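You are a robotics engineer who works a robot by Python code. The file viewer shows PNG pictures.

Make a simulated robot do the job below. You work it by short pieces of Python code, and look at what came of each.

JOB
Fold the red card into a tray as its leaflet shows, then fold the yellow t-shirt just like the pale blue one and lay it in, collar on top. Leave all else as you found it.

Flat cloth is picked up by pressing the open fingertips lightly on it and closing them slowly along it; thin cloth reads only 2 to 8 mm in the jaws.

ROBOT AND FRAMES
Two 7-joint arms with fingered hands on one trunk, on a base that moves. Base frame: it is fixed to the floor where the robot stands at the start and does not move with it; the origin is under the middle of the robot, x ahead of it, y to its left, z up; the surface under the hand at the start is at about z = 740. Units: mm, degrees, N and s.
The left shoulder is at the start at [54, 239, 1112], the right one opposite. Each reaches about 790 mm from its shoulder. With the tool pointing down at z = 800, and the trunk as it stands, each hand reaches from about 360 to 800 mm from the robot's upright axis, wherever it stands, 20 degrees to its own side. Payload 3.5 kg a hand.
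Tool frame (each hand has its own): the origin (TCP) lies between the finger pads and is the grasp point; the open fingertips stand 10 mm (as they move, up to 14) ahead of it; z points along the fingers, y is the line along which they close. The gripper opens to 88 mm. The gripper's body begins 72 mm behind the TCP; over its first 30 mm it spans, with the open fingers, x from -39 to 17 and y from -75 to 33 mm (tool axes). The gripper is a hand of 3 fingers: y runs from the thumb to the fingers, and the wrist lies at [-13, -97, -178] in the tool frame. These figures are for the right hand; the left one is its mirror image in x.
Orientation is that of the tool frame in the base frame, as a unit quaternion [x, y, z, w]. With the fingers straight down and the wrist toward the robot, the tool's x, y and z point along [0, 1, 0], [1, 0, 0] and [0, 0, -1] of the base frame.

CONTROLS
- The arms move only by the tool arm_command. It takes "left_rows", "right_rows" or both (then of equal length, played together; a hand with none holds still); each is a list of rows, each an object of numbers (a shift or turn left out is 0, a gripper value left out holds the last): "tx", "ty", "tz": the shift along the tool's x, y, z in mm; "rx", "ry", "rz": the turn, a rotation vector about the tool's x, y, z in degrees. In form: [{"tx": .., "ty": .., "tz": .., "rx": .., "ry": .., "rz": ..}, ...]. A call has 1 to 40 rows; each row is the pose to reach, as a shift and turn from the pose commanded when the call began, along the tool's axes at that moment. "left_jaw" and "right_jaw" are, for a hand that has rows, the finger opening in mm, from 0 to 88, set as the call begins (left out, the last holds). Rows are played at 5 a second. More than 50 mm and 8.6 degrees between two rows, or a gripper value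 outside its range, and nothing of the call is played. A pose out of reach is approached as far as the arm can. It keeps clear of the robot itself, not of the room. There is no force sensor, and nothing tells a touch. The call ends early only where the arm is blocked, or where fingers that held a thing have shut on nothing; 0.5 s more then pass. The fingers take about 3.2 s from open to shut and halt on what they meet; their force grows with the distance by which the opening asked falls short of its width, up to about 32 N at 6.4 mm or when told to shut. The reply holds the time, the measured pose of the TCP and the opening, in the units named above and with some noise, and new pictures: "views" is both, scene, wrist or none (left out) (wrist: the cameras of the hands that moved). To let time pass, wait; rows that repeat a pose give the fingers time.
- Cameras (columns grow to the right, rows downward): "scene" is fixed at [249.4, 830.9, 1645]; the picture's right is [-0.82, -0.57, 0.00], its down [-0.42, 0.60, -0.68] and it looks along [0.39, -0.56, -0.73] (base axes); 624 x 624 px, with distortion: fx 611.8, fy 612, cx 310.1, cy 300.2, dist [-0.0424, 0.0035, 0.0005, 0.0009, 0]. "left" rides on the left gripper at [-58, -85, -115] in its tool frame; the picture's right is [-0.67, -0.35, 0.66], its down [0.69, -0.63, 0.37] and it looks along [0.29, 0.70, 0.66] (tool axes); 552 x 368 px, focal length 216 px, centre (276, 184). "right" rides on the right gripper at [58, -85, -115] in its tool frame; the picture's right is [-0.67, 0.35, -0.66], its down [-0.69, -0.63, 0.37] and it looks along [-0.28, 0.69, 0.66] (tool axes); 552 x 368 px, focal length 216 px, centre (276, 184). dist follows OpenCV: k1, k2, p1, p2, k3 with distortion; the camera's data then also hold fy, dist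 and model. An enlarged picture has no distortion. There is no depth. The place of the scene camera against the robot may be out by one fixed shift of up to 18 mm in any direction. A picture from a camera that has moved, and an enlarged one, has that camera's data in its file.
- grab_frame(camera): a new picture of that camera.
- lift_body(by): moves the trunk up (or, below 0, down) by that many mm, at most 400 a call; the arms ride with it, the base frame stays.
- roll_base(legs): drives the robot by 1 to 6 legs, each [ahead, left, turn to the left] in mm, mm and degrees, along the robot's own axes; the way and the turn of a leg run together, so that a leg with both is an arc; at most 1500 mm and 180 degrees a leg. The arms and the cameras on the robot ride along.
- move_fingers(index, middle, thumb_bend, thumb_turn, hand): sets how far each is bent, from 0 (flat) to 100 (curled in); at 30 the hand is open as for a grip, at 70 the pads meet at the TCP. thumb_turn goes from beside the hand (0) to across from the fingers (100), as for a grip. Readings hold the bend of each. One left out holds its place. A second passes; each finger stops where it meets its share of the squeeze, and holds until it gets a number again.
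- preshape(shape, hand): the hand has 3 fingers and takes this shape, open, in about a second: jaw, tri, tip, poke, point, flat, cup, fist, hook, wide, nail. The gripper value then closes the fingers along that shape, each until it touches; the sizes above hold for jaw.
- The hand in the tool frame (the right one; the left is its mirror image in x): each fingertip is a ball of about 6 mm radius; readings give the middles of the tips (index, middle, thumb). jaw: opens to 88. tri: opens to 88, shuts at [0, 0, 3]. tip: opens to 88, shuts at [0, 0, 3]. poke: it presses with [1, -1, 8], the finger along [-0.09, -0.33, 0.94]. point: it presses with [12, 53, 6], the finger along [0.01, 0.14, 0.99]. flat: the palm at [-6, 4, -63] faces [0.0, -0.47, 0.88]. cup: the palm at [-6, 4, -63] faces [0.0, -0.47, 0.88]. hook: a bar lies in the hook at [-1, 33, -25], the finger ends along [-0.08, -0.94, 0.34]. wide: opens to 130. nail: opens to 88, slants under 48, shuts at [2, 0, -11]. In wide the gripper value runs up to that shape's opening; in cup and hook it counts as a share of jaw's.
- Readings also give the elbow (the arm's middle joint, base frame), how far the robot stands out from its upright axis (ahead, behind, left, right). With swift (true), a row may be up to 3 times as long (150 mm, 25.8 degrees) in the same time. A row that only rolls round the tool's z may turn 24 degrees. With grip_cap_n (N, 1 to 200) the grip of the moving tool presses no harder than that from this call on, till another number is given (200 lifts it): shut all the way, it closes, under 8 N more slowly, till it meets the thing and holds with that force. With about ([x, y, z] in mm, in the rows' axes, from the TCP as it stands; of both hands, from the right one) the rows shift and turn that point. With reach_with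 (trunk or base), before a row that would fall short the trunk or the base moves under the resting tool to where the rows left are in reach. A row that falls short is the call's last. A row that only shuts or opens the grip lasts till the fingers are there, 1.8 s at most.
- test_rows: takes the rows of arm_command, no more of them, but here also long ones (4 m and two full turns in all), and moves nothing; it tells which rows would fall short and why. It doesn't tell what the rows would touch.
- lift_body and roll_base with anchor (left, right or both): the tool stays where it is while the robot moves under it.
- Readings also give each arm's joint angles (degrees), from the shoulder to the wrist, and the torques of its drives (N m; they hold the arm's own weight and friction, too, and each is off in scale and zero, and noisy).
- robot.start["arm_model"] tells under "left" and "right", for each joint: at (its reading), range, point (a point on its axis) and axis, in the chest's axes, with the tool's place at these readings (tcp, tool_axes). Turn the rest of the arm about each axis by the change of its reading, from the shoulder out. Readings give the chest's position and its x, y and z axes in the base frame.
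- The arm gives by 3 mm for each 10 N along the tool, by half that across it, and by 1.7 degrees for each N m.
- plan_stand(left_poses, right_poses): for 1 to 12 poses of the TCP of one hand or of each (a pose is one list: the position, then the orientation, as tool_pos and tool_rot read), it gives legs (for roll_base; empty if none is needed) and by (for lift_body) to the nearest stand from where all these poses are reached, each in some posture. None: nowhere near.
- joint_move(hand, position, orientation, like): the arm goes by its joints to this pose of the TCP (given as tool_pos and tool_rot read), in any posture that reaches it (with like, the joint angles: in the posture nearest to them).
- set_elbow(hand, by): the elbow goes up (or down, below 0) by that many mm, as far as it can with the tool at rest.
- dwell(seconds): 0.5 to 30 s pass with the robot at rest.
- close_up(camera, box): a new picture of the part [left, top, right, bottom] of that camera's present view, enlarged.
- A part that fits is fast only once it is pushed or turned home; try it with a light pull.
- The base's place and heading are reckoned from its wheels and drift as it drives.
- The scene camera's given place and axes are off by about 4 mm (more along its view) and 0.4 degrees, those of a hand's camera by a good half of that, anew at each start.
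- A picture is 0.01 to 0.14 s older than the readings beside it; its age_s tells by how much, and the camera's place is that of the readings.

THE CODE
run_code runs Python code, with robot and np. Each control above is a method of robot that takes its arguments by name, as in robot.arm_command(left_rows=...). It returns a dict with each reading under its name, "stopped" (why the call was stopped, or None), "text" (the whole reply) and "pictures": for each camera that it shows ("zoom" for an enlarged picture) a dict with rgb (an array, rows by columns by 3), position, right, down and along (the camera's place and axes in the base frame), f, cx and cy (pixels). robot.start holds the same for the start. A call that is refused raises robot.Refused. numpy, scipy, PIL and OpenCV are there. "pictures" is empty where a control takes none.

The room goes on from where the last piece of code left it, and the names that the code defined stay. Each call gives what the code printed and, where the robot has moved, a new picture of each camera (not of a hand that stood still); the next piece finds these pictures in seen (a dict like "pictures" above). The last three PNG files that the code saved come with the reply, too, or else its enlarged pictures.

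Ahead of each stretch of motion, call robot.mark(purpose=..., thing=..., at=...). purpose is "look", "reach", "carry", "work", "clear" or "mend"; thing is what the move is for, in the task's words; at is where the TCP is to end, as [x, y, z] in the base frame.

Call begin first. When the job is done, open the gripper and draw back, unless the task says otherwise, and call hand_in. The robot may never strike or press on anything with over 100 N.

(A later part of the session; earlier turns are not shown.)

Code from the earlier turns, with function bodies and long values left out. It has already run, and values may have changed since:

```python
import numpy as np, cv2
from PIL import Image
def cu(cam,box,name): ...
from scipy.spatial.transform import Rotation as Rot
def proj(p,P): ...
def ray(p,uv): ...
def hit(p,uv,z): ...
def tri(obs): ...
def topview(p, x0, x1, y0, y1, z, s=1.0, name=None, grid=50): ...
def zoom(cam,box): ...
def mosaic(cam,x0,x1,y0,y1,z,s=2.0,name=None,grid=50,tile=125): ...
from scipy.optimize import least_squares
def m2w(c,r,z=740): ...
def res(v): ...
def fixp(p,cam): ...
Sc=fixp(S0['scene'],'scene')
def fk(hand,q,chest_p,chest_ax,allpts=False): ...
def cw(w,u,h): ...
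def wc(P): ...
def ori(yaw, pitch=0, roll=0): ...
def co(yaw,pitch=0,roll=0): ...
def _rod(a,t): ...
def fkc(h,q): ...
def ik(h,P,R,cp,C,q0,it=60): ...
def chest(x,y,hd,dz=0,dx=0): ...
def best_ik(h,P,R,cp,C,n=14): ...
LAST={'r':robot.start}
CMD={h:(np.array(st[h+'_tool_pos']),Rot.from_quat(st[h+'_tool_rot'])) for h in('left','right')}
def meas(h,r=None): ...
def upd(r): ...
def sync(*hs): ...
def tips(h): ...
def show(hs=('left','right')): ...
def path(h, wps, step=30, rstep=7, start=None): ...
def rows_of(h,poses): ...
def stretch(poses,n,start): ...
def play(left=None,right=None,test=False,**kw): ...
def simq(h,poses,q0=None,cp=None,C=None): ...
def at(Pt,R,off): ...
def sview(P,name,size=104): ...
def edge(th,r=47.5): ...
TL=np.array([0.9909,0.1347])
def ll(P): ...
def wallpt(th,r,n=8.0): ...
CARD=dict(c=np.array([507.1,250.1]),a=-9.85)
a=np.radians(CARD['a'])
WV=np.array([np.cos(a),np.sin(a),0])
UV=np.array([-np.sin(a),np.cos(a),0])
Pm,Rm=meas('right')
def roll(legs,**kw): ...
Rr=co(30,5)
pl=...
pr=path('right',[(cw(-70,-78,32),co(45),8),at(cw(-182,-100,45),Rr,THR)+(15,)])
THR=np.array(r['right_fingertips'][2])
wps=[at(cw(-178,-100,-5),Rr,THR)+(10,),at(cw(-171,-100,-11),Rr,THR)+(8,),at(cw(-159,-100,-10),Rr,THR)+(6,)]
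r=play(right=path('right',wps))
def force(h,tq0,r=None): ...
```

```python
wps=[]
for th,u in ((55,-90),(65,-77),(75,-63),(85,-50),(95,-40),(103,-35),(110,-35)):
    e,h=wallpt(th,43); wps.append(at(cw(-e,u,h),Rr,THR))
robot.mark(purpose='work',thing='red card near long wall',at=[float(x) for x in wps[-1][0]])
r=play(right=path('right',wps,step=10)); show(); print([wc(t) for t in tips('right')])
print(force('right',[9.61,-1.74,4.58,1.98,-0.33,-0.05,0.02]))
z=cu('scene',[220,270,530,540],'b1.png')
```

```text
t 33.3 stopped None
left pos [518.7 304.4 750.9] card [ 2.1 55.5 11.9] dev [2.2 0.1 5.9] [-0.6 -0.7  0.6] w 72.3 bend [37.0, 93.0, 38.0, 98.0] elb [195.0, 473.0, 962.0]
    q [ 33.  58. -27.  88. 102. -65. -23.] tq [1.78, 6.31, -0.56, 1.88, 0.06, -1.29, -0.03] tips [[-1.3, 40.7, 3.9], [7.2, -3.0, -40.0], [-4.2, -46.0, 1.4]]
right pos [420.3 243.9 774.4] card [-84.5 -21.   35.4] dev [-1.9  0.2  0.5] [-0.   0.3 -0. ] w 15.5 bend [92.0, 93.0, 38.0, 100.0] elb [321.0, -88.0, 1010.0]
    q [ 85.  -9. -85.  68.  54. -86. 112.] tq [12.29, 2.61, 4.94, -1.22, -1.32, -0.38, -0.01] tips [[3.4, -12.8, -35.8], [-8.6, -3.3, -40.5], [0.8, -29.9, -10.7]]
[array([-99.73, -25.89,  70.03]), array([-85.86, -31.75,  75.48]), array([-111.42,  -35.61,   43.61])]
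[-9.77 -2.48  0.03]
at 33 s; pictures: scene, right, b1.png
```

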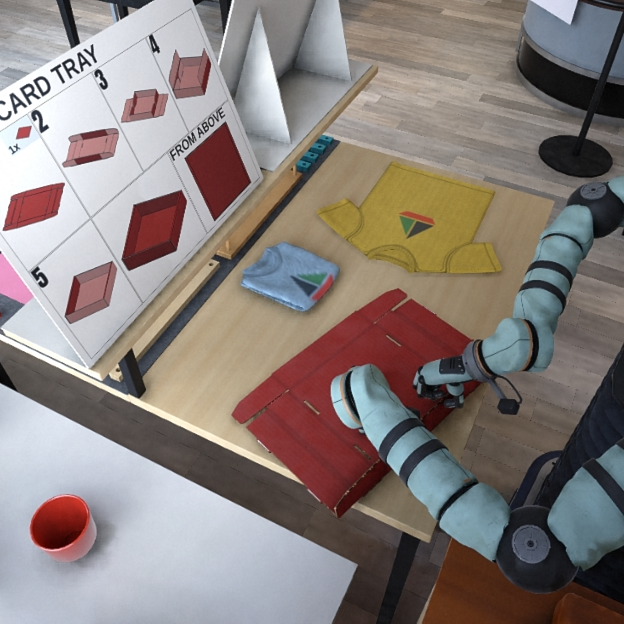

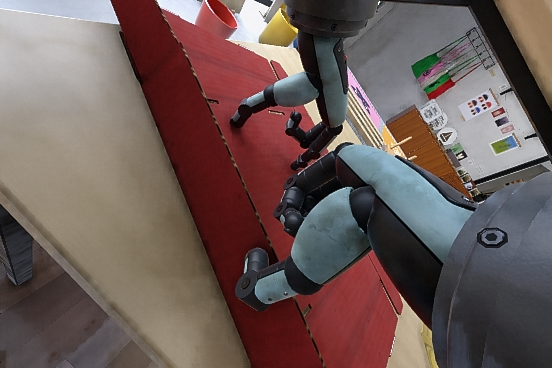

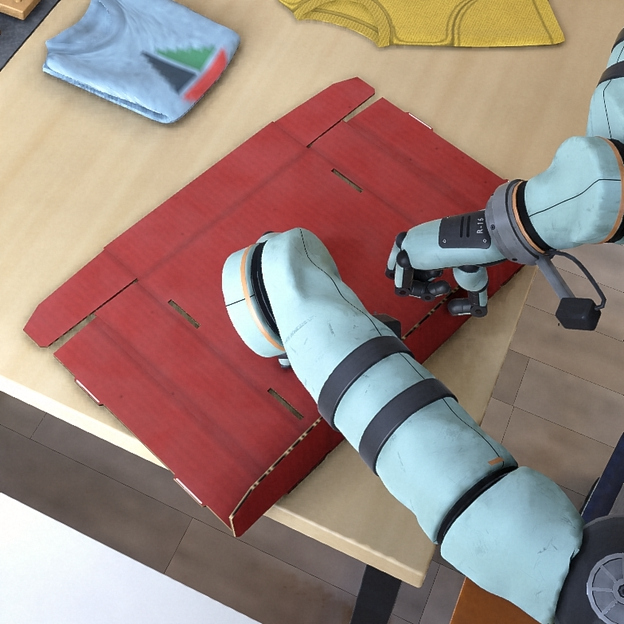

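```python
from scipy import ndimage as ndi
HW=113.5; HU=114.0; EU=111.5; U1=162.5; U2=169.5
def rotax(P,o,ax,deg): return (P-o)@_rod(np.array(ax,float),np.radians(deg)).T+o
KEYS=['x','y','a','tw','tu','dz','N','F','NL','NR','FL','FR','L1','L2','L3','R1','R2','R3']
def model(m):
    out={}
    def P3(l): return np.array([[w,u,0.] for w,u in l])
    for sw in(1,-1):
        for su in(1,-1):
            out['slot%d%d'%(sw,su)]=P3([(sw*41.5,su*104.6),(sw*78,su*104.6),(sw*78,su*109.3),(sw*41.5,su*109.3),(sw*41.5,su*104.6)])
    for k,sw in(('N',-1),('F',1)):
        f=lambda P:rotax(P,np.array([sw*HW,0,0]),[0,-sw,0],m[k])
        out[k]=f(P3([(sw*160.6,-EU),(sw*160.6,EU)]))
        for e,su in(('L',1),('R',-1)):
            E=P3([(sw*158.5,su*EU),(sw*152.8,su*193),(sw*142.7,su*219),(sw*120,su*219),(sw*115.3,su*215),(sw*115.3,su*EU)])
            out[k+e]=f(rotax(E,np.array([0,su*EU,0]),[su,0,0],m[k+e]))
    for e,su in(('L',1),('R',-1)):
        f1=lambda P:rotax(P,np.array([0,su*HU,0]),[su,0,0],m[e+'1'])
        f2=lambda P:f1(rotax(P,np.array([0,su*U1,0]),[su,0,0],m[e+'2']))
        f3=lambda P:f2(rotax(P,np.array([0,su*U2,0]),[su,0,0],m[e+'3']))
        for sw in(1,-1): out[e+'o%d'%sw]=f1(P3([(sw*113,su*HU),(sw*113,su*U1)]))
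        h=[(110,U2),(106.6,216),(77,216),(75,219),(45,219),(43,216)]
        out[e+'i']=f3(P3([(w,su*u) for w,u in h]+[(-w,su*u) for w,u in h[::-1]]))
    R=Rot.from_euler('z',m['a'],degrees=True)*Rot.from_euler('xy',[m['tu'],-m['tw']],degrees=True)
    return {k:R.apply(v)+[m['x'],m['y'],741+m['dz']] for k,v in out.items()}
def samples(m,skip=()):
    S=[]
    for k,v in model(m).items():
        if k in skip: continue
        for p,q in zip(v[:-1],v[1:]):
            n=max(1,int(round(np.linalg.norm(p-q)/7.3))); t=(np.arange(n)+0.5)/n; S.append(p+(q-p)*t[:,None])
    return np.concatenate(S)
def redmask(rgb):
    f=cv2.GaussianBlur(rgb.astype(np.float32),(0,0),0.8); return (f[...,0]>1.55*f[...,1]+4)&(f[...,0]>1.45*f[...,2]+4)&(f[...,1]<1.3*f[...,2]+6)
def edt(p):
    mk=redmask(p['rgb']); return np.abs(np.where(mk,ndi.distance_transform_edt(mk),ndi.distance_transform_edt(~mk))-0.5)
def fit(m,free,pics,skip=()):
    D=[edt(p) for p in pics]; m=dict(m)
    def res(v,c):
        mm=dict(m); mm.update(zip(free,v)); S=samples(mm,skip); o=[]
        for p,d in zip(pics,D):
            uv=proj(p,S); sc=((S-p['position'])@p['along'])/p['f']
            e=ndi.map_coordinates(d,[uv[:,1],uv[:,0]],order=1,mode='constant',cval=1e3)*np.abs(sc)
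            o.append(e/np.sqrt(e*e+c*c))
        return np.r_[np.concatenate(o),0.02*(v-v0)]
    v0=np.array([m[k] for k in free],float); v=v0.copy()
    for c in(8,4,2,1.2): v=least_squares(res,v,args=(c,),diff_step=None,x_scale=1.0,max_nfev=25).x
    m.update(zip(free,v)); print({k:round(float(m[k]),1) for k in free},'inl',round(float((res(v,1.2)[:-len(v)]<0.7).mean()),2)); return m
def draw(m,p,name):
    im=np.ascontiguousarray(p['rgb'].copy())
    for k,v in model(m).items():
        for a_,b_ in zip(v[:-1],v[1:]):
            uv=proj(p,a_+(b_-a_)*np.linspace(0,1,12)[:,None])
            if (uv>-5e3).all(): cv2.polylines(im,[np.clip(uv*16,-1e6,1e6).astype(np.int32)],False,(0,255,0),1,cv2.LINE_AA,4)
    Image.fromarray(im).save(name)
def cpics(m,hands=()):
    S=samples(m); uv=proj(Sc,S); lo=uv.min(0)-14; hi=uv.max(0)+14; s=int(min(624,(hi-lo).max())); c=(lo+hi)/2
    a=int(np.clip(c[0]-s/2,0,624-s)); b=int(np.clip(c[1]-s/2,0,624-s))
    ps=[fixp(zoom('scene',[a,b,a+s,b+s]),'scene')]; h=s//2+6
    for da in(0,s-h):
        for db in(0,s-h): ps.append(fixp(zoom('scene',[a+da,b+db,a+da+h,b+db+h]),'scene'))
    return ps+[robot.grab_frame(camera=h)['pictures'][h] for h in hands]
M={k:0. for k in KEYS}; M.update(x=507,y=256,a=-13,N=95)
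ps=cpics(M,['right'])
M=fit(M,['x','y','a','N','tw','tu','dz'],ps[1:]); draw(M,ps[0],'b1.png'); draw(M,ps[-1],'b2.png')
```

```text
{'x': 506.9, 'y': 254.6, 'a': -11.3, 'N': 107.3, 'tw': 0.8, 'tu': 0.2, 'dz': -0.8} inl 0.2
at 35 s; pictures: b1.png, b2.png
```

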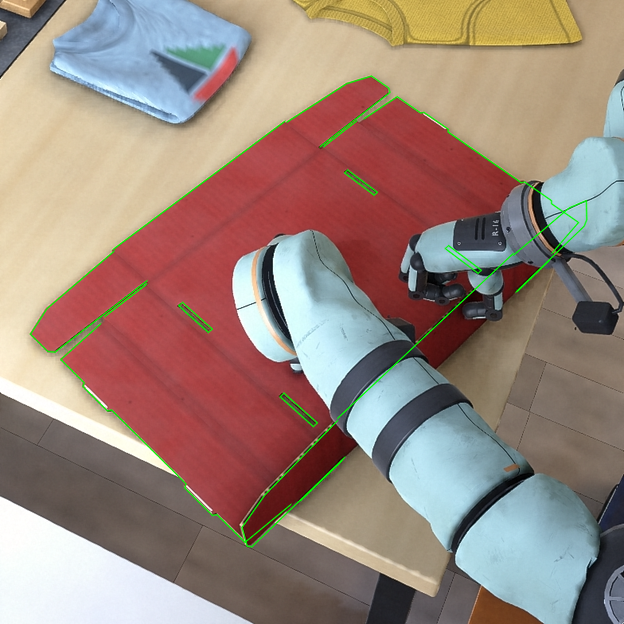

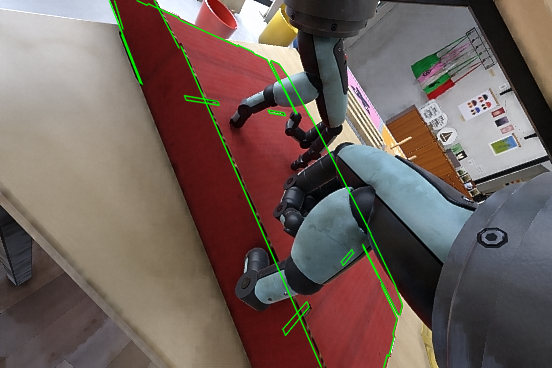

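```python
def setcard(m):
    global CARD,WV,UV
    CARD=dict(c=np.array([m['x'],m['y']]),a=m['a']); a=np.radians(m['a']); WV=np.array([np.cos(a),np.sin(a),0]); UV=np.array([-np.sin(a),np.cos(a),0])
setcard(M)
wps=[at(cw(-120,-35,43),Rr,THR),at(cw(-138,-35,40),Rr,THR)]
robot.mark(purpose='work',thing='red card near long wall',at=[float(x) for x in wps[-1][0]])
r=play(right=path('right',wps,step=10)); show(); print([wc(t) for t in tips('right')])
print(force('right',[9.61,-1.74,4.58,1.98,-0.33,-0.05,0.02]))
ps=cpics(M,['right']); M['N']=80
M=fit(M,['x','y','a','N','tw','tu','dz'],ps[1:]); draw(M,ps[0],'b1.png'); draw(M,ps[-1],'b2.png')
```

```text
t 36.7 stopped None
left pos [518.5 304.4 750.8] card [ 1.6 51.1 11.8] dev [2.  0.1 5.8] [-0.6 -0.7  0.5] w 71.6 bend [37.0, 93.0, 38.0, 97.0] elb [195.0, 473.0, 962.0]
    q [ 33.  58. -27.  88. 102. -65. -23.] tq [2.68, 6.15, -0.26, 1.51, -0.16, -1.11, 0.03] tips [[-0.2, 40.7, 4.8], [7.2, -3.0, -40.0], [-4.2, -46.0, 1.4]]
right pos [391.2 257.1 769.6] card [-114.   -20.2   30.6] dev [ 0.6 -0.1 -0.2] [-0.1  0.  -0. ] w 13.7 bend [92.0, 93.0, 38.0, 100.0] elb [310.0, -74.0, 1006.0]
    q [ 85. -13. -86.  68.  54. -89. 116.] tq [10.19, -0.09, 5.04, 1.01, -0.35, -0.11, -0.04] tips [[3.4, -12.8, -35.8], [-8.6, -3.3, -40.5], [0.6, -27.2, -9.7]]
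[array([-129.29,  -25.51,   65.16]), array([-115.3 ,  -31.02,   70.67]), array([-138.14,  -34.23,   37.93])]
[-2.6   0.18 -0.43]
{'x': 507.2, 'y': 254.7, 'a': -11.3, 'N': 67.4, 'tw': 0.6, 'tu': 0.1, 'dz': -0.7} inl 0.2
at 37 s; pictures: scene, right, b1.png, b2.png
```

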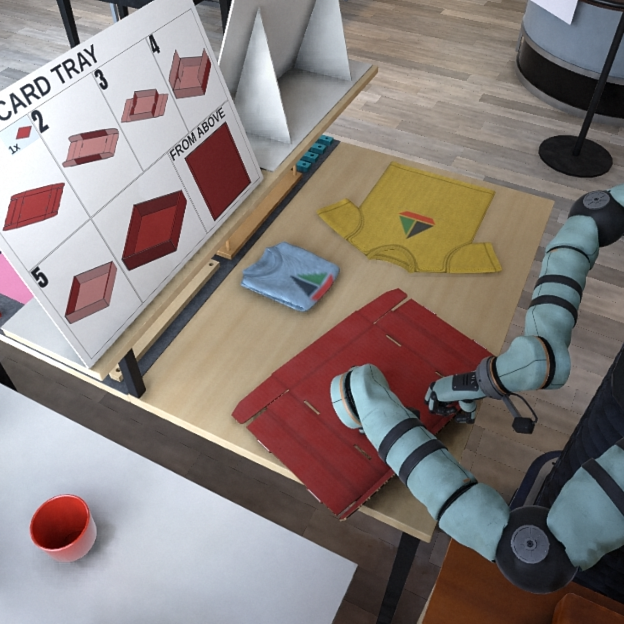

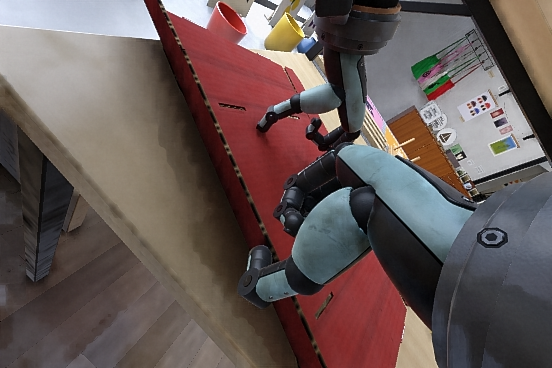

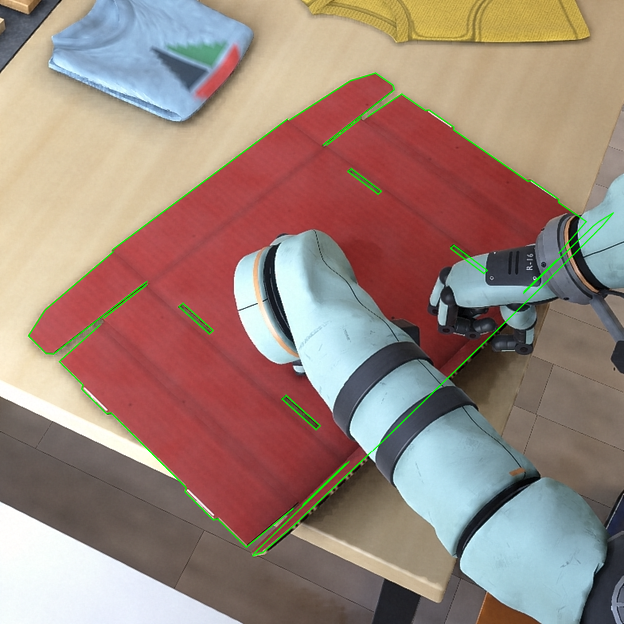

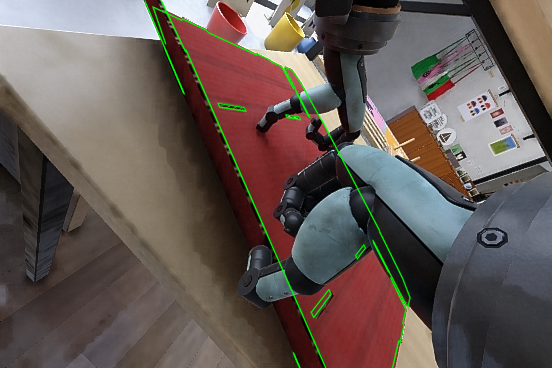

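```python
wps=[]
for th,rr,n in ((85,41,8),(105,41,7),(120,41,7),(133,40,7),(145,40,7),(153,40,7),(158,40,7)):
    e,h=wallpt(th,rr,n); wps.append(at(cw(-e,-35,h),Rr,THR))
robot.mark(purpose='work',thing='red card near long wall',at=[float(x) for x in wps[-1][0]])
r=play(right=path('right',wps,step=15)); show(); print([wc(t) for t in tips('right')])
print(force('right',[9.61,-1.74,4.58,1.98,-0.33,-0.05,0.02]))
ps=cpics(M,['right']); M['N']=150
M=fit(M,['x','y','a','N'],ps[1:]); draw(M,ps[0],'b1.png'); draw(M,ps[-1],'b2.png')
```

```text
t 38.9 stopped None
left pos [516.5 303.9 750.8] card [-0.3 50.2 11.8] dev [-0.  -0.4  5.8] [-0.5 -0.8  0.5] w 71.5 bend [37.0, 93.0, 38.0, 97.0] elb [196.0, 471.0, 961.0]
    q [ 33.  58. -28.  87. 102. -65. -24.] tq [2.93, 7.34, 0.73, 2.17, -0.02, -1.07, 0.01] tips [[-0.2, 42.9, 4.1], [7.2, -3.0, -40.0], [-3.9, -45.5, 1.1]]
right pos [441.8 246.6 761.2] card [-62.3 -20.6  22.2] dev [-6.7  1.   8.9] [-0.2  0.9  0.2] w 15.0 bend [92.0, 93.0, 38.0, 100.0] elb [314.0, -79.0, 1008.0]
    q [ 85. -11. -85.  59.  53. -78. 105.] tq [7.05, 7.52, -0.23, -5.87, -1.03, -1.05, -0.21] tips [[3.4, -12.8, -35.8], [-8.6, -3.3, -40.5], [3.3, -29.6, -11.0]]
[array([-77.08, -25.79,  57.01]), array([-62.99, -31.23,  62.34]), array([-89.84, -33.66,  31.08])]
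[-19.65  -3.78  20.13]
{'x': 507.8, 'y': 254.8, 'a': -11.2, 'N': 151.1} inl 0.17
at 39 s; pictures: scene, right, b1.png, b2.png
```

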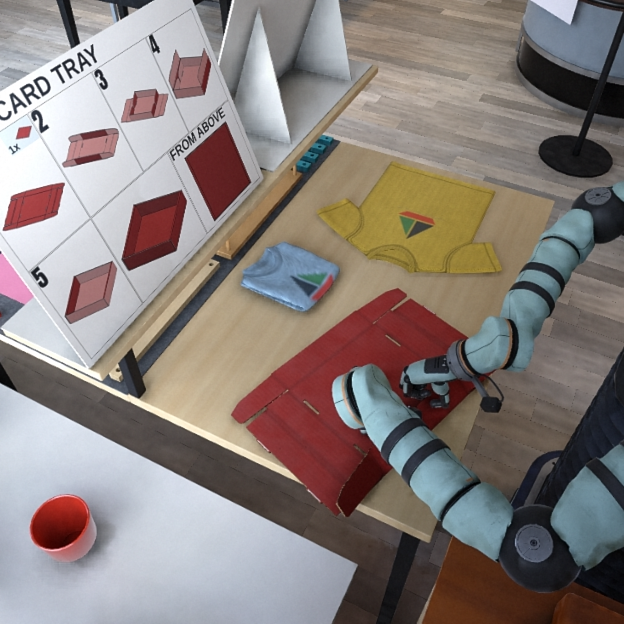

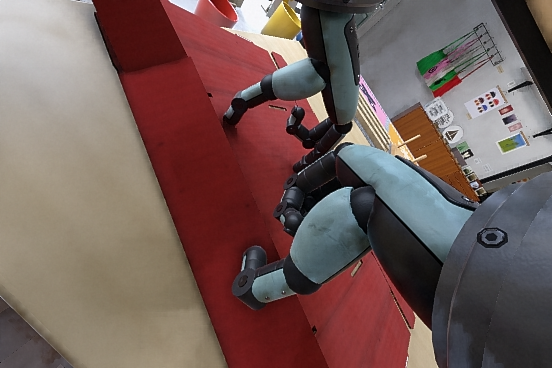

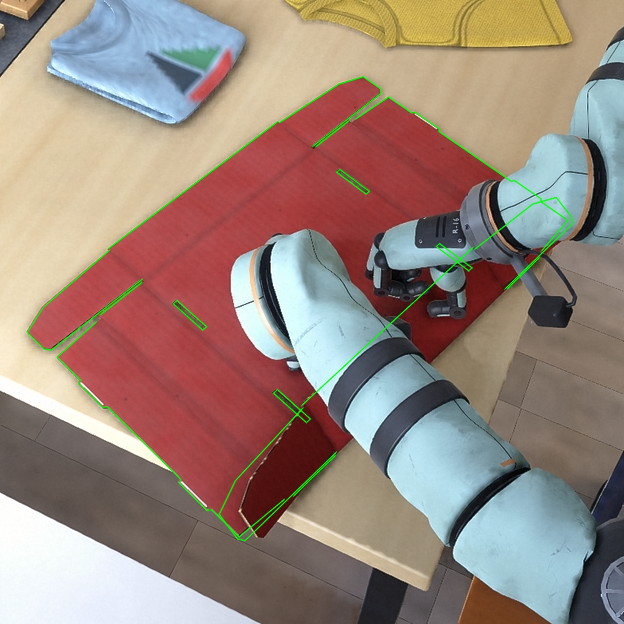

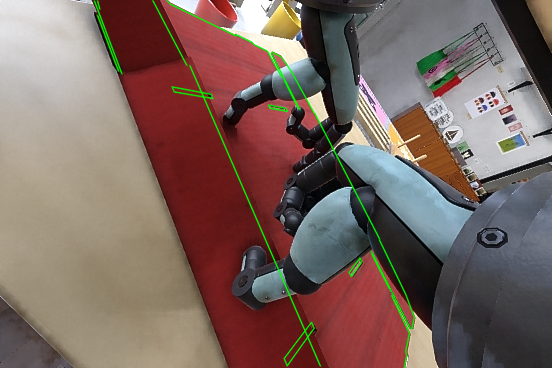

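```python
wps=[]
for th in (130,110,90,70,55):
    e,h=wallpt(th,41,9); wps.append(at(cw(-e,-35,max(h,32)),Rr,THR))
robot.mark(purpose='work',thing='red card near long wall',at=[float(x) for x in wps[-1][0]])
r=play(right=path('right',wps,step=25)); show(); print([wc(t) for t in tips('right')])
print(force('right',[9.61,-1.74,4.58,1.98,-0.33,-0.05,0.02]))
ps=cpics(M,['right']); M['N']=85
M=fit(M,['x','y','a','N','NL','NR'],ps[1:]); draw(M,ps[0],'b1.png'); draw(M,ps[-1],'b2.png')
```

```text
t 40.7 stopped None
left pos [517.6 303.5 750.9] card [ 0.9 50.1 11.9] dev [ 1.1 -0.8  5.9] [-0.8 -0.6  0.1] w 76.0 bend [37.0, 93.0, 33.0, 98.0] elb [195.0, 473.0, 962.0]
    q [ 33.  58. -27.  88. 103. -65. -24.] tq [3.34, 7.23, 0.7, 0.31, -0.79, -0.95, 0.01] tips [[-0.9, 41.4, 3.7], [7.2, -3.0, -40.0], [-1.1, -49.2, 0.6]]
right pos [384.3 258.2 762. ] card [-121.   -20.5   23. ] dev [-0.1 -0.2  0.2] [-0.2  0.1 -0. ] w 14.6 bend [92.0, 93.0, 38.0, 100.0] elb [305.0, -71.0, 1001.0]
    q [ 84. -14. -87.  67.  53. -89. 117.] tq [10.0, -1.05, 4.46, 0.76, -0.36, 0.05, -0.01] tips [[2.9, -12.0, -36.8], [-8.6, -3.3, -40.5], [0.9, -27.1, -12.2]]
[array([-135.37,  -25.77,   58.65]), array([-122.25,  -31.22,   63.1 ]), array([-145.37,  -34.29,   32.87])]
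[-3.49 -3.33  2.72]
{'x': 507.9, 'y': 254.8, 'a': -11.2, 'N': 64.6, 'NL': -0.3, 'NR': 15.8} inl 0.21
at 41 s; pictures: scene, right, left, b1.png, b2.png
```

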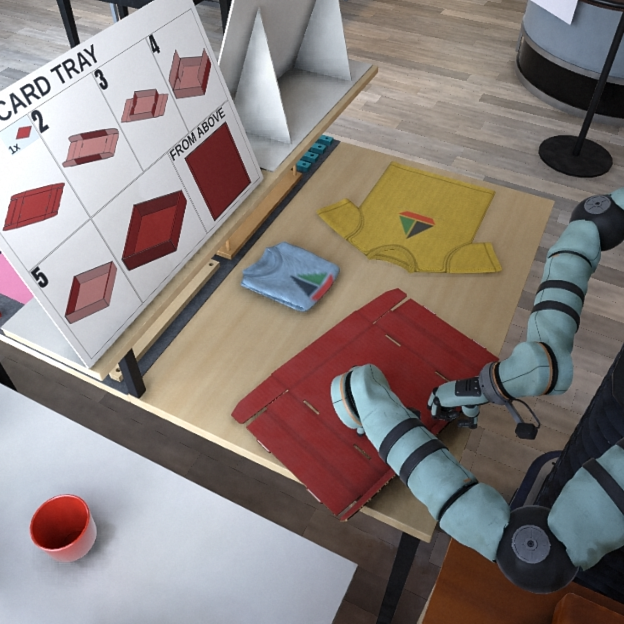

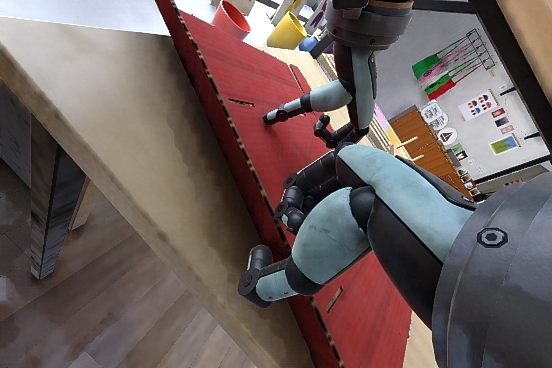

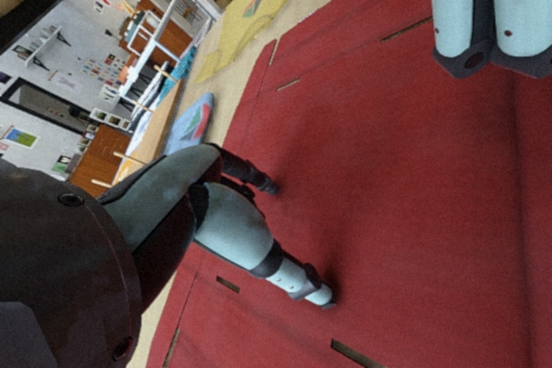

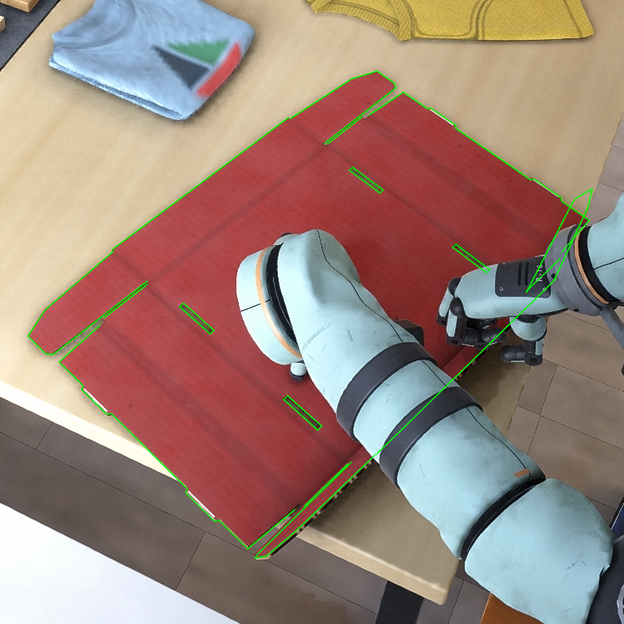

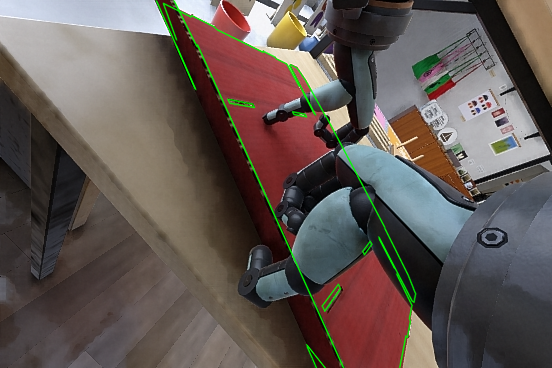

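```python
wps=[at(cw(-143,-35,52),Rr,THR)]
robot.mark(purpose='clear',thing='red card near long wall',at=[float(x) for x in wps[-1][0]])
r=play(right=path('right',wps,step=10)); show(); print([wc(t) for t in tips('right')])
ps=cpics(M,['right']); M['N']=80; M['NR']=0
M=fit(M,['x','y','a','N','NL'],ps[1:]); draw(M,ps[0],'b1.png'); draw(M,ps[-1],'b2.png')
```

```text
t 42.1 stopped None
left pos [517.6 303.5 750.8] card [ 0.9 50.1 11.8] dev [ 1.1 -0.8  5.8] [-0.8 -0.6  0.1] w 75.4 bend [37.0, 93.0, 34.0, 97.0] elb [195.0, 472.0, 962.0]
    q [ 33.  58. -27.  88. 103. -65. -24.] tq [3.52, 7.97, 0.6, 0.54, -0.84, -0.82, -0.02] tips [[-0.9, 41.4, 3.7], [7.2, -3.0, -40.0], [-0.6, -50.6, 1.9]]
right pos [385.8 257.9 782. ] card [-119.4  -20.5   43. ] dev [ 0.1 -0.3  0.2] [-0.2  0.1 -0. ] w 13.5 bend [92.0, 93.0, 38.0, 100.0] elb [315.0, -71.0, 1023.0]
    q [ 89. -12. -88.  70.  58. -90. 119.] tq [10.02, -0.1, 5.01, 0.67, -0.27, -0.05, -0.03] tips [[4.3, -12.8, -35.7], [-8.6, -3.3, -40.5], [0.9, -27.1, -12.2]]
[array([-135.17,  -24.95,   77.48]), array([-120.72,  -31.22,   83.1 ]), array([-143.84,  -34.29,   52.87])]
{'x': 507.9, 'y': 254.8, 'a': -11.2, 'N': 64.5, 'NL': -0.4} inl 0.22
at 42 s; pictures: scene, right, b1.png, b2.png
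```

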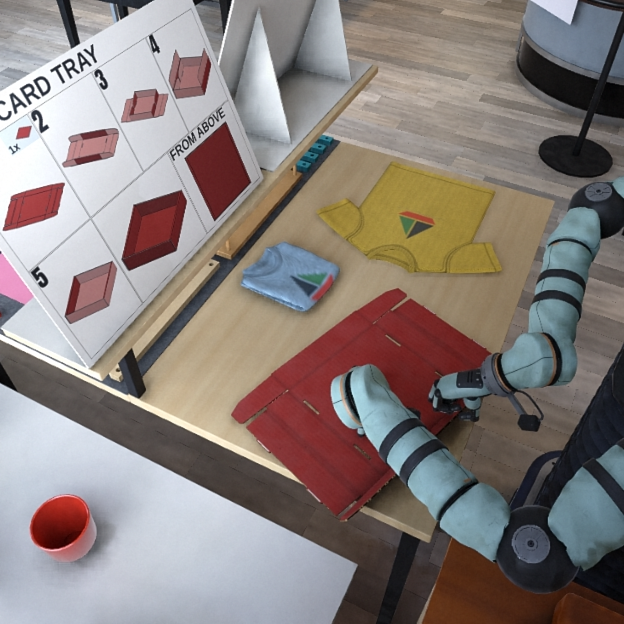

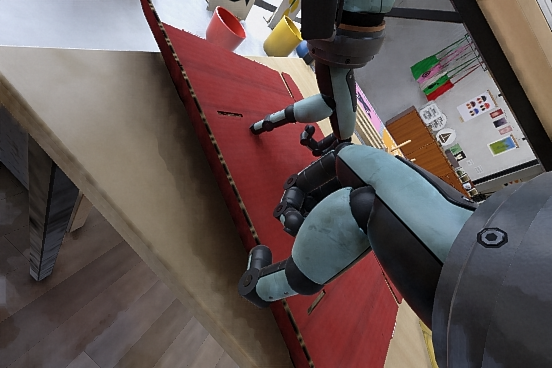

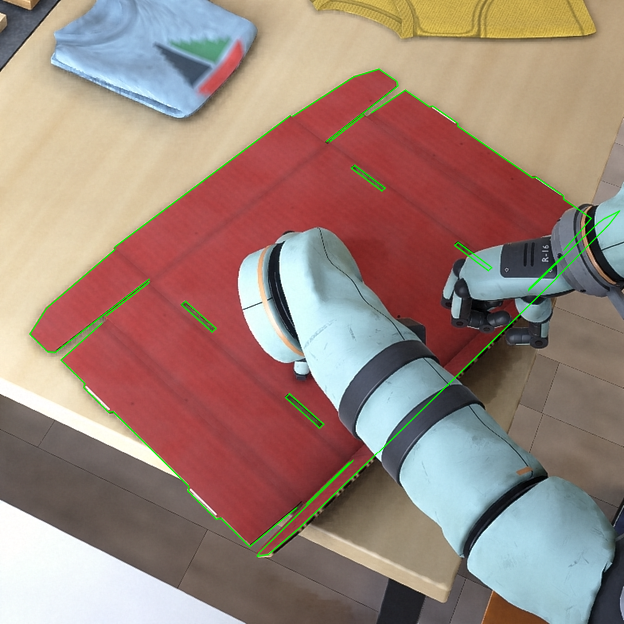

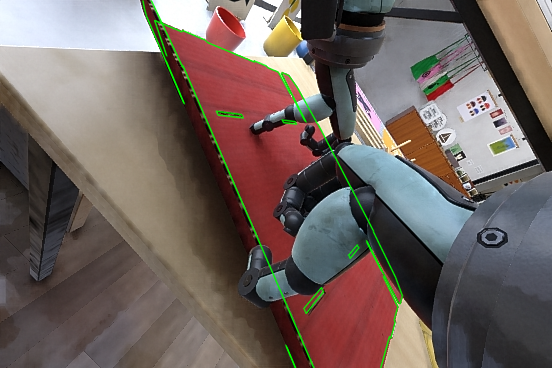

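```python
wps=[at(cw(-139,-35,40),Rr,THR)]
for th,rr,n in ((85,42,8),(105,42,7),(120,42,7),(133,42,7),(146,42,7)):
    e,h=wallpt(th,rr,n); wps.append(at(cw(-e,-35,h),Rr,THR))
robot.mark(purpose='work',thing='red card near long wall',at=[float(x) for x in wps[-1][0]])
r=play(right=path('right',wps,step=18)); show(['right']); print([wc(t) for t in tips('right')])
T0=[9.61,-1.74,4.58,1.98,-0.33,-0.05,0.02]
print(force('right',T0))
r=upd(robot.dwell(seconds=6)); show(['right']); print(force('right',T0),wc(tips('right')[2]))
ps=cpics(M,['right']); M['N']=125
M=fit(M,['x','y','a','N','NL'],ps[1:]); draw(M,ps[3],'b1.png'); draw(M,ps[2],'b3.png'); draw(M,ps[-1],'b2.png')
```

```text
t 43.9 stopped None
right pos [442.2 246.  763.6] card [-61.8 -21.1  24.6] dev [-2.8 -0.3  3.5] [-0.2  0.4 -0. ] w 14.6 bend [92.0, 93.0, 38.0, 100.0] elb [318.0, -79.0, 1018.0]
    q [ 87. -11. -88.  60.  55. -78. 108.] tq [10.45, 4.16, 2.64, -2.99, -0.93, -0.45, -0.11] tips [[4.3, -12.8, -35.7], [-8.6, -3.3, -40.5], [2.5, -29.0, -10.8]]
[array([-77.35, -25.5 ,  59.18]), array([-62.87, -31.76,  64.72]), array([-88.51, -34.46,  33.08])]
[-13.62  -3.56   7.92]
t 49.9 stopped None
right pos [442.4 245.9 763.4] card [-61.6 -21.1  24.4] dev [-2.6 -0.4  3.3] [-0.2  0.4 -0. ] w 14.6 bend [92.0, 93.0, 38.0, 100.0] elb [318.0, -79.0, 1018.0]
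    q [ 87. -11. -88.  60.  55. -78. 108.] tq [10.17, 4.55, 2.52, -2.8, -0.95, -0.58, -0.09] tips [[4.3, -12.8, -35.7], [-8.6, -3.3, -40.5], [2.5, -29.0, -10.8]]
[-12.64  -1.58   7.23] [-88.29 -34.52  32.88]
{'x': 510.3, 'y': 254.5, 'a': -10.6, 'N': 148.1, 'NL': -6.9} inl 0.19
at 50 s; pictures: scene, right, left, b1.png, b3.png, b2.png
```

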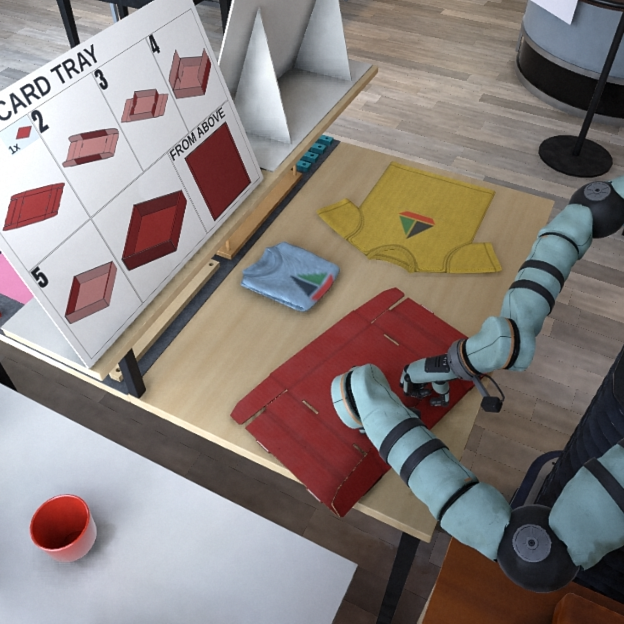

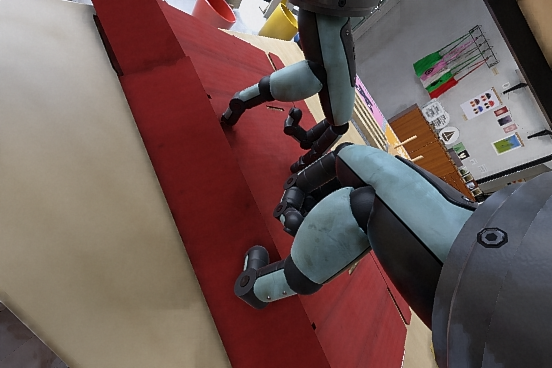

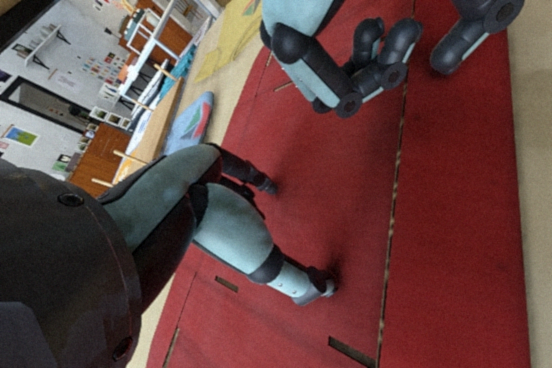

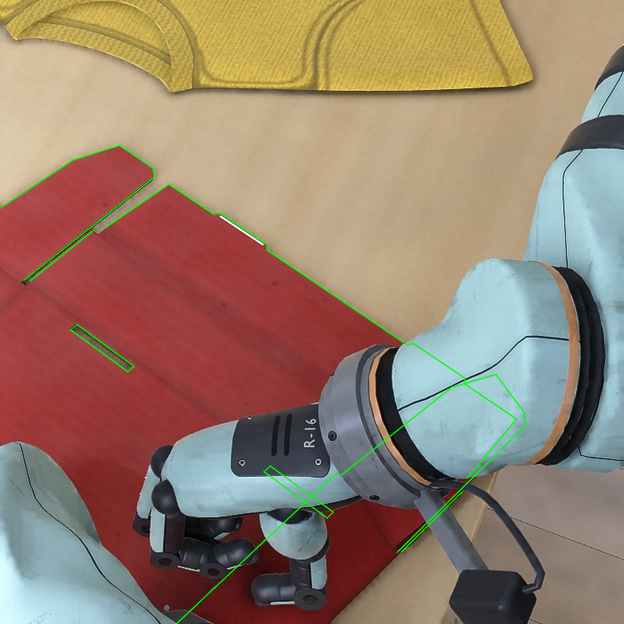

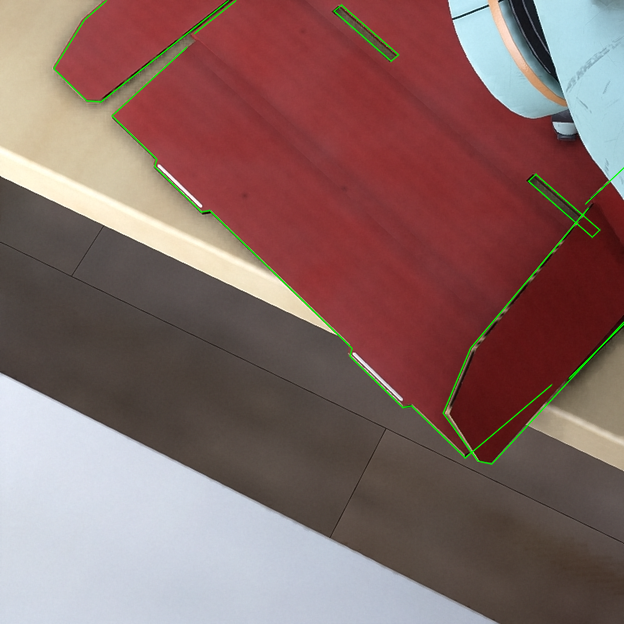

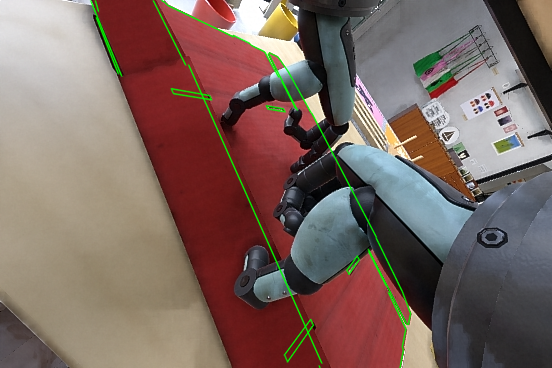

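```python
wps=[at(cw(-100,-35,43),Rr,THR),at(cw(-118,-35,46),Rr,THR),at(cw(-132,-35,47),Rr,THR),at(cw(-140,-35,60),Rr,THR)]
robot.mark(purpose='clear',thing='red card near long wall',at=[float(x) for x in wps[-1][0]])
r=play(right=path('right',wps,step=20)); show(['right'])
ps=cpics(M,['left','right']); M['N']=72; M['NL']=0
M=fit(M,['x','y','a','N','NL'],ps[1:]); draw(M,ps[2],'b1.png'); draw(M,ps[-2],'b3.png'); draw(M,ps[-1],'b2.png')
```

```text
t 51.5 stopped None
right pos [388.9 257.  789.6] card [-116.2  -20.7   50.6] dev [ 0.2 -0.6 -0.2] [-0.2  0.1 -0. ] w 13.5 bend [92.0, 93.0, 38.0, 100.0] elb [318.0, -73.0, 1025.0]
    q [ 89. -12. -86.  71.  58. -91. 119.] tq [10.99, -0.28, 5.18, 0.75, -0.29, -0.04, 0.02] tips [[4.3, -12.8, -35.7], [-8.6, -3.3, -40.5], [1.1, -26.3, -12.2]]
{'x': 510.2, 'y': 254.5, 'a': -10.6, 'N': 81.2, 'NL': -1.0} inl 0.2
at 52 s; pictures: scene, right, b1.png, b3.png, b2.png
```

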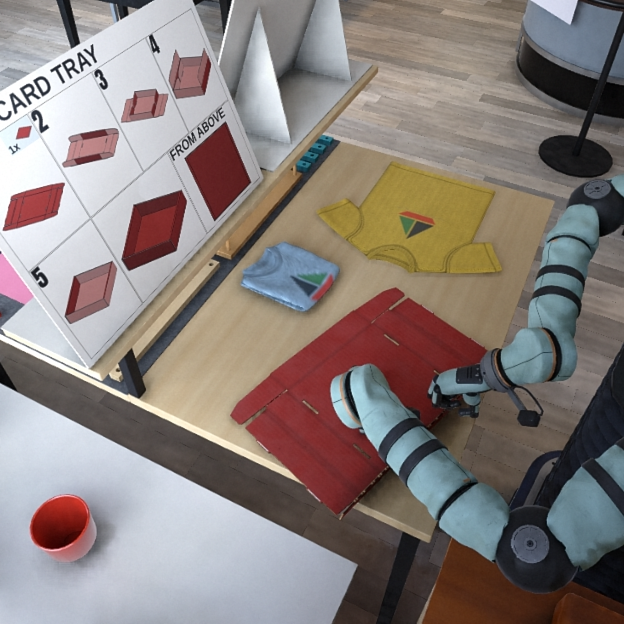

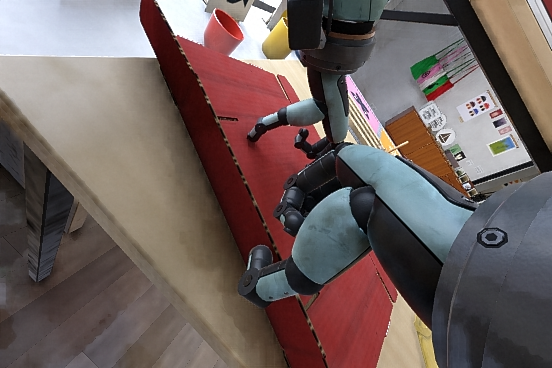

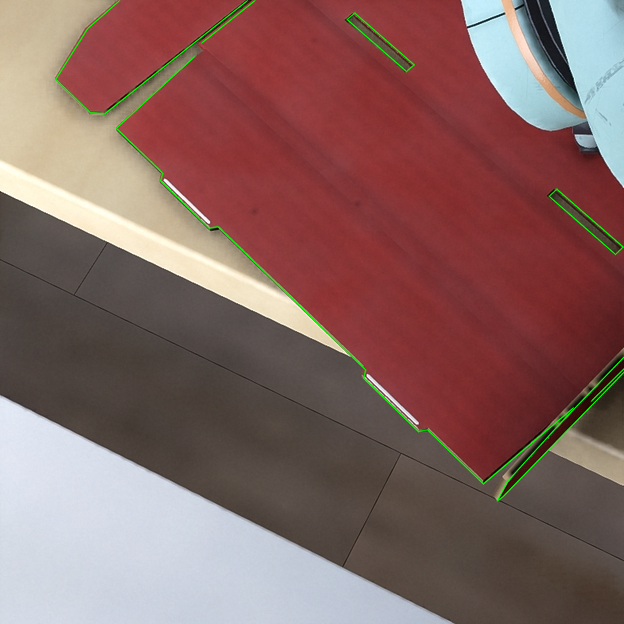

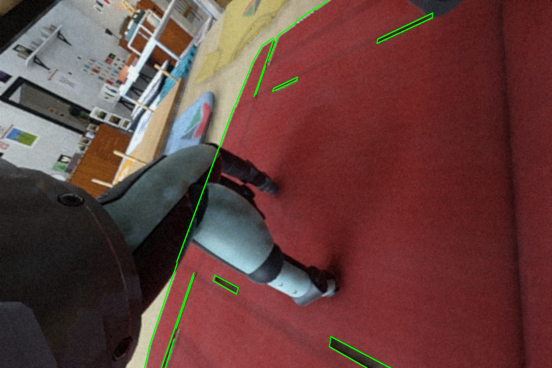

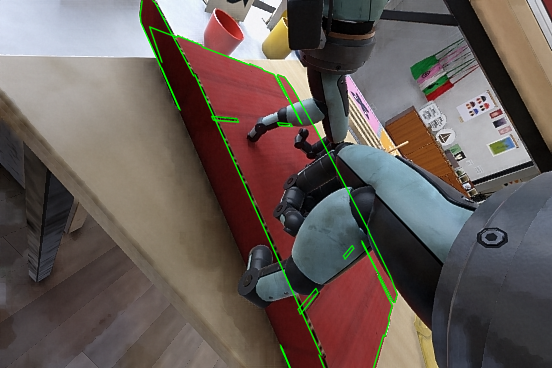

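```python
setcard(M)
robot.mark(purpose='reach',thing='red card far long wall',at=[float(x) for x in cw(100,60,60)])
pl=path('left',[(cw(3,52,30),co(-45),10),(cw(95,60,70),co(-20),20)])
pr=path('right',[(cw(-105,-35,72),co(50,5),15),(cw(-95,-46,72),co(88,6),15)])
r=play(left=pl,right=pr)
r=upd(robot.preshape(shape='jaw',hand='right')); r=upd(robot.preshape(shape='hook',hand='left')); show()
z=sview(meas('left')[0],'b1.png',130)
```

```text
t 57.0 stopped None
left pos [613.8 295.8 808.9] card [94.2 59.7 69.9] dev [-0.9 -0.1 -0.1] [-0.   0.3 -0. ] w 40.0 bend [58.0, 52.0, 75.0, 14.0] elb [260.0, 444.0, 989.0]
    q [ 50.  55. -33.  80.  88. -66.   9.] tq [11.17, 7.69, 5.09, 2.63, 0.2, 0.4, 0.07] tips [[-5.8, 28.8, -13.3], [8.5, 31.9, -8.2], [-40.9, 41.7, -36.0]]
right pos [408.2 226.1 810.1] card [-95.1 -46.7  71.1] dev [-0.2 -0.7 -0.9] [-0.3  0.2 -0.1] w 87.0 bend [33.0, 30.0, 33.0, 97.0] elb [371.0, -159.0, 1078.0]
    q [ 96.   9. -93.  81.  75. -35.  37.] tq [12.78, 2.66, 5.32, -0.05, -0.01, 0.43, 0.01] tips [[4.9, 46.2, 3.6], [-9.2, 50.1, 3.4], [-0.1, -49.2, 1.0]]
at 57 s; pictures: scene, right, left, b1.png
```

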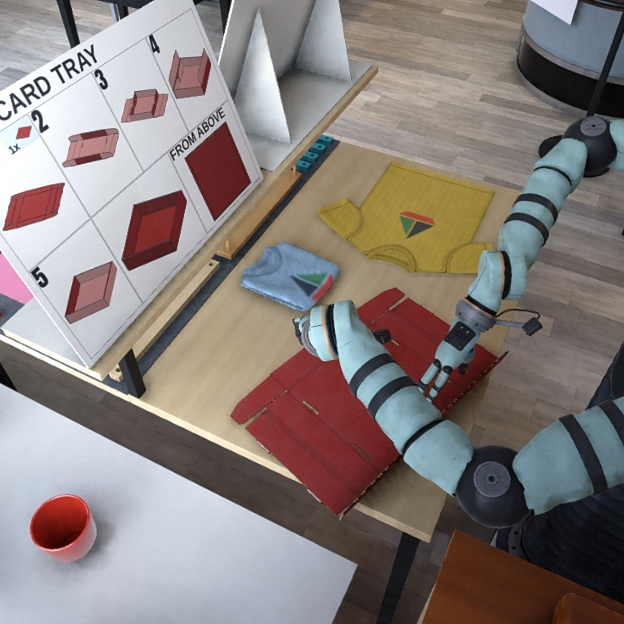

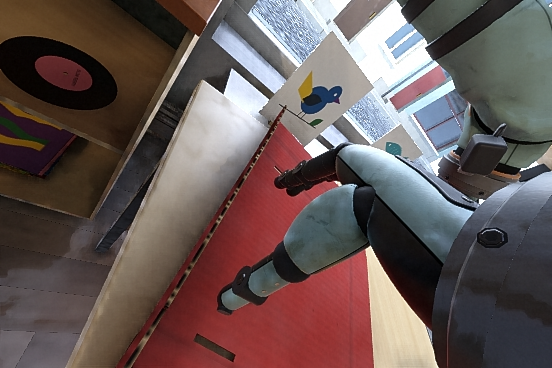

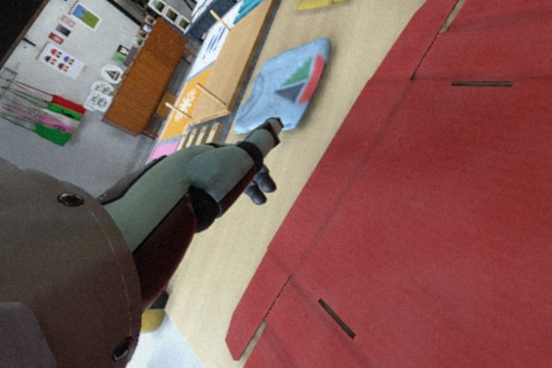

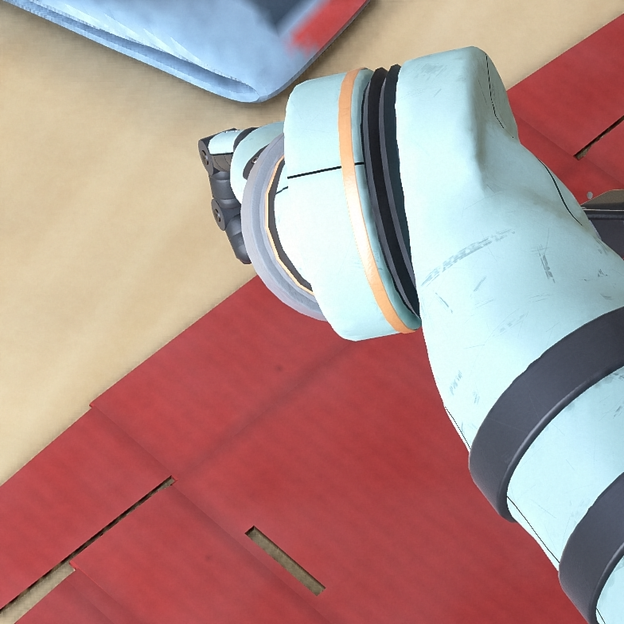

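```python
ps=cpics(M,['left','right']); M=fit(M,['x','y','a','N'],ps[1:]); setcard(M)
sync()
THJ=np.array([0.0,-49.2,1.0]); Rs_=co(87,6); TL3=np.r_[TL,0]
p0=cw(-99,-96,11.8); print(ll(p0))
p1=p0-TL3*(ll(p0)[0]+21)
wps=[at(p0+[0,0,12],Rs_,THJ)+(20,),at(p0,Rs_,THJ)+(6,),at(p0-TL3*8,Rs_,THJ)+(4,),at(p1,Rs_,THJ)+(10,)]
robot.mark(purpose='carry',thing='red card',at=[float(x) for x in wps[-1][0]])
r=play(right=path('right',wps)); show(['right'])
M['x']-=64*TL[0]; M['y']-=64*TL[1]
ps=cpics(M,['left','right']); M=fit(M,['x','y','a','N'],ps[1:]); setcard(M); draw(M,ps[0],'b1.png')
print([wc(t) for t in tips('right')],[ll(t) for t in tips('right')],ll(CARD['c']))
```

```text
{'x': 509.7, 'y': 255.0, 'a': -10.7, 'N': 76.3} inl 0.2
[  45.98 -260.52]
t 60.3 stopped None
right pos [339.4 218.  757.8] card [-160.5  -68.    18.8] dev [-0.4  0.5  0.9] [ 0.5 -0.1 -0.1] w 87.9 bend [30.0, 30.0, 33.0, 97.0] elb [355.0, -172.0, 1010.0]
    q [ 83.   8. -91.  90.  51. -45.  56.] tq [11.13, 1.01, 5.43, 1.63, -0.06, 0.43, 0.0] tips [[5.5, 48.8, 2.3], [-9.2, 50.1, 3.4], [-0.1, -49.2, 1.0]]
{'x': 453.6, 'y': 248.2, 'a': -12.9, 'N': 80.6} inl 0.17
[array([-109.28,   -6.22,   22.01]), array([-94.56,  -5.02,  21.07]), array([-105.15, -103.81,   12.26])] [array([   9.27, -167.12]), array([  23.46, -171.2 ]), array([ -21.34, -259.89])] [ 113.7  -199.91]
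at 60 s; pictures: scene, right, b1.png
```

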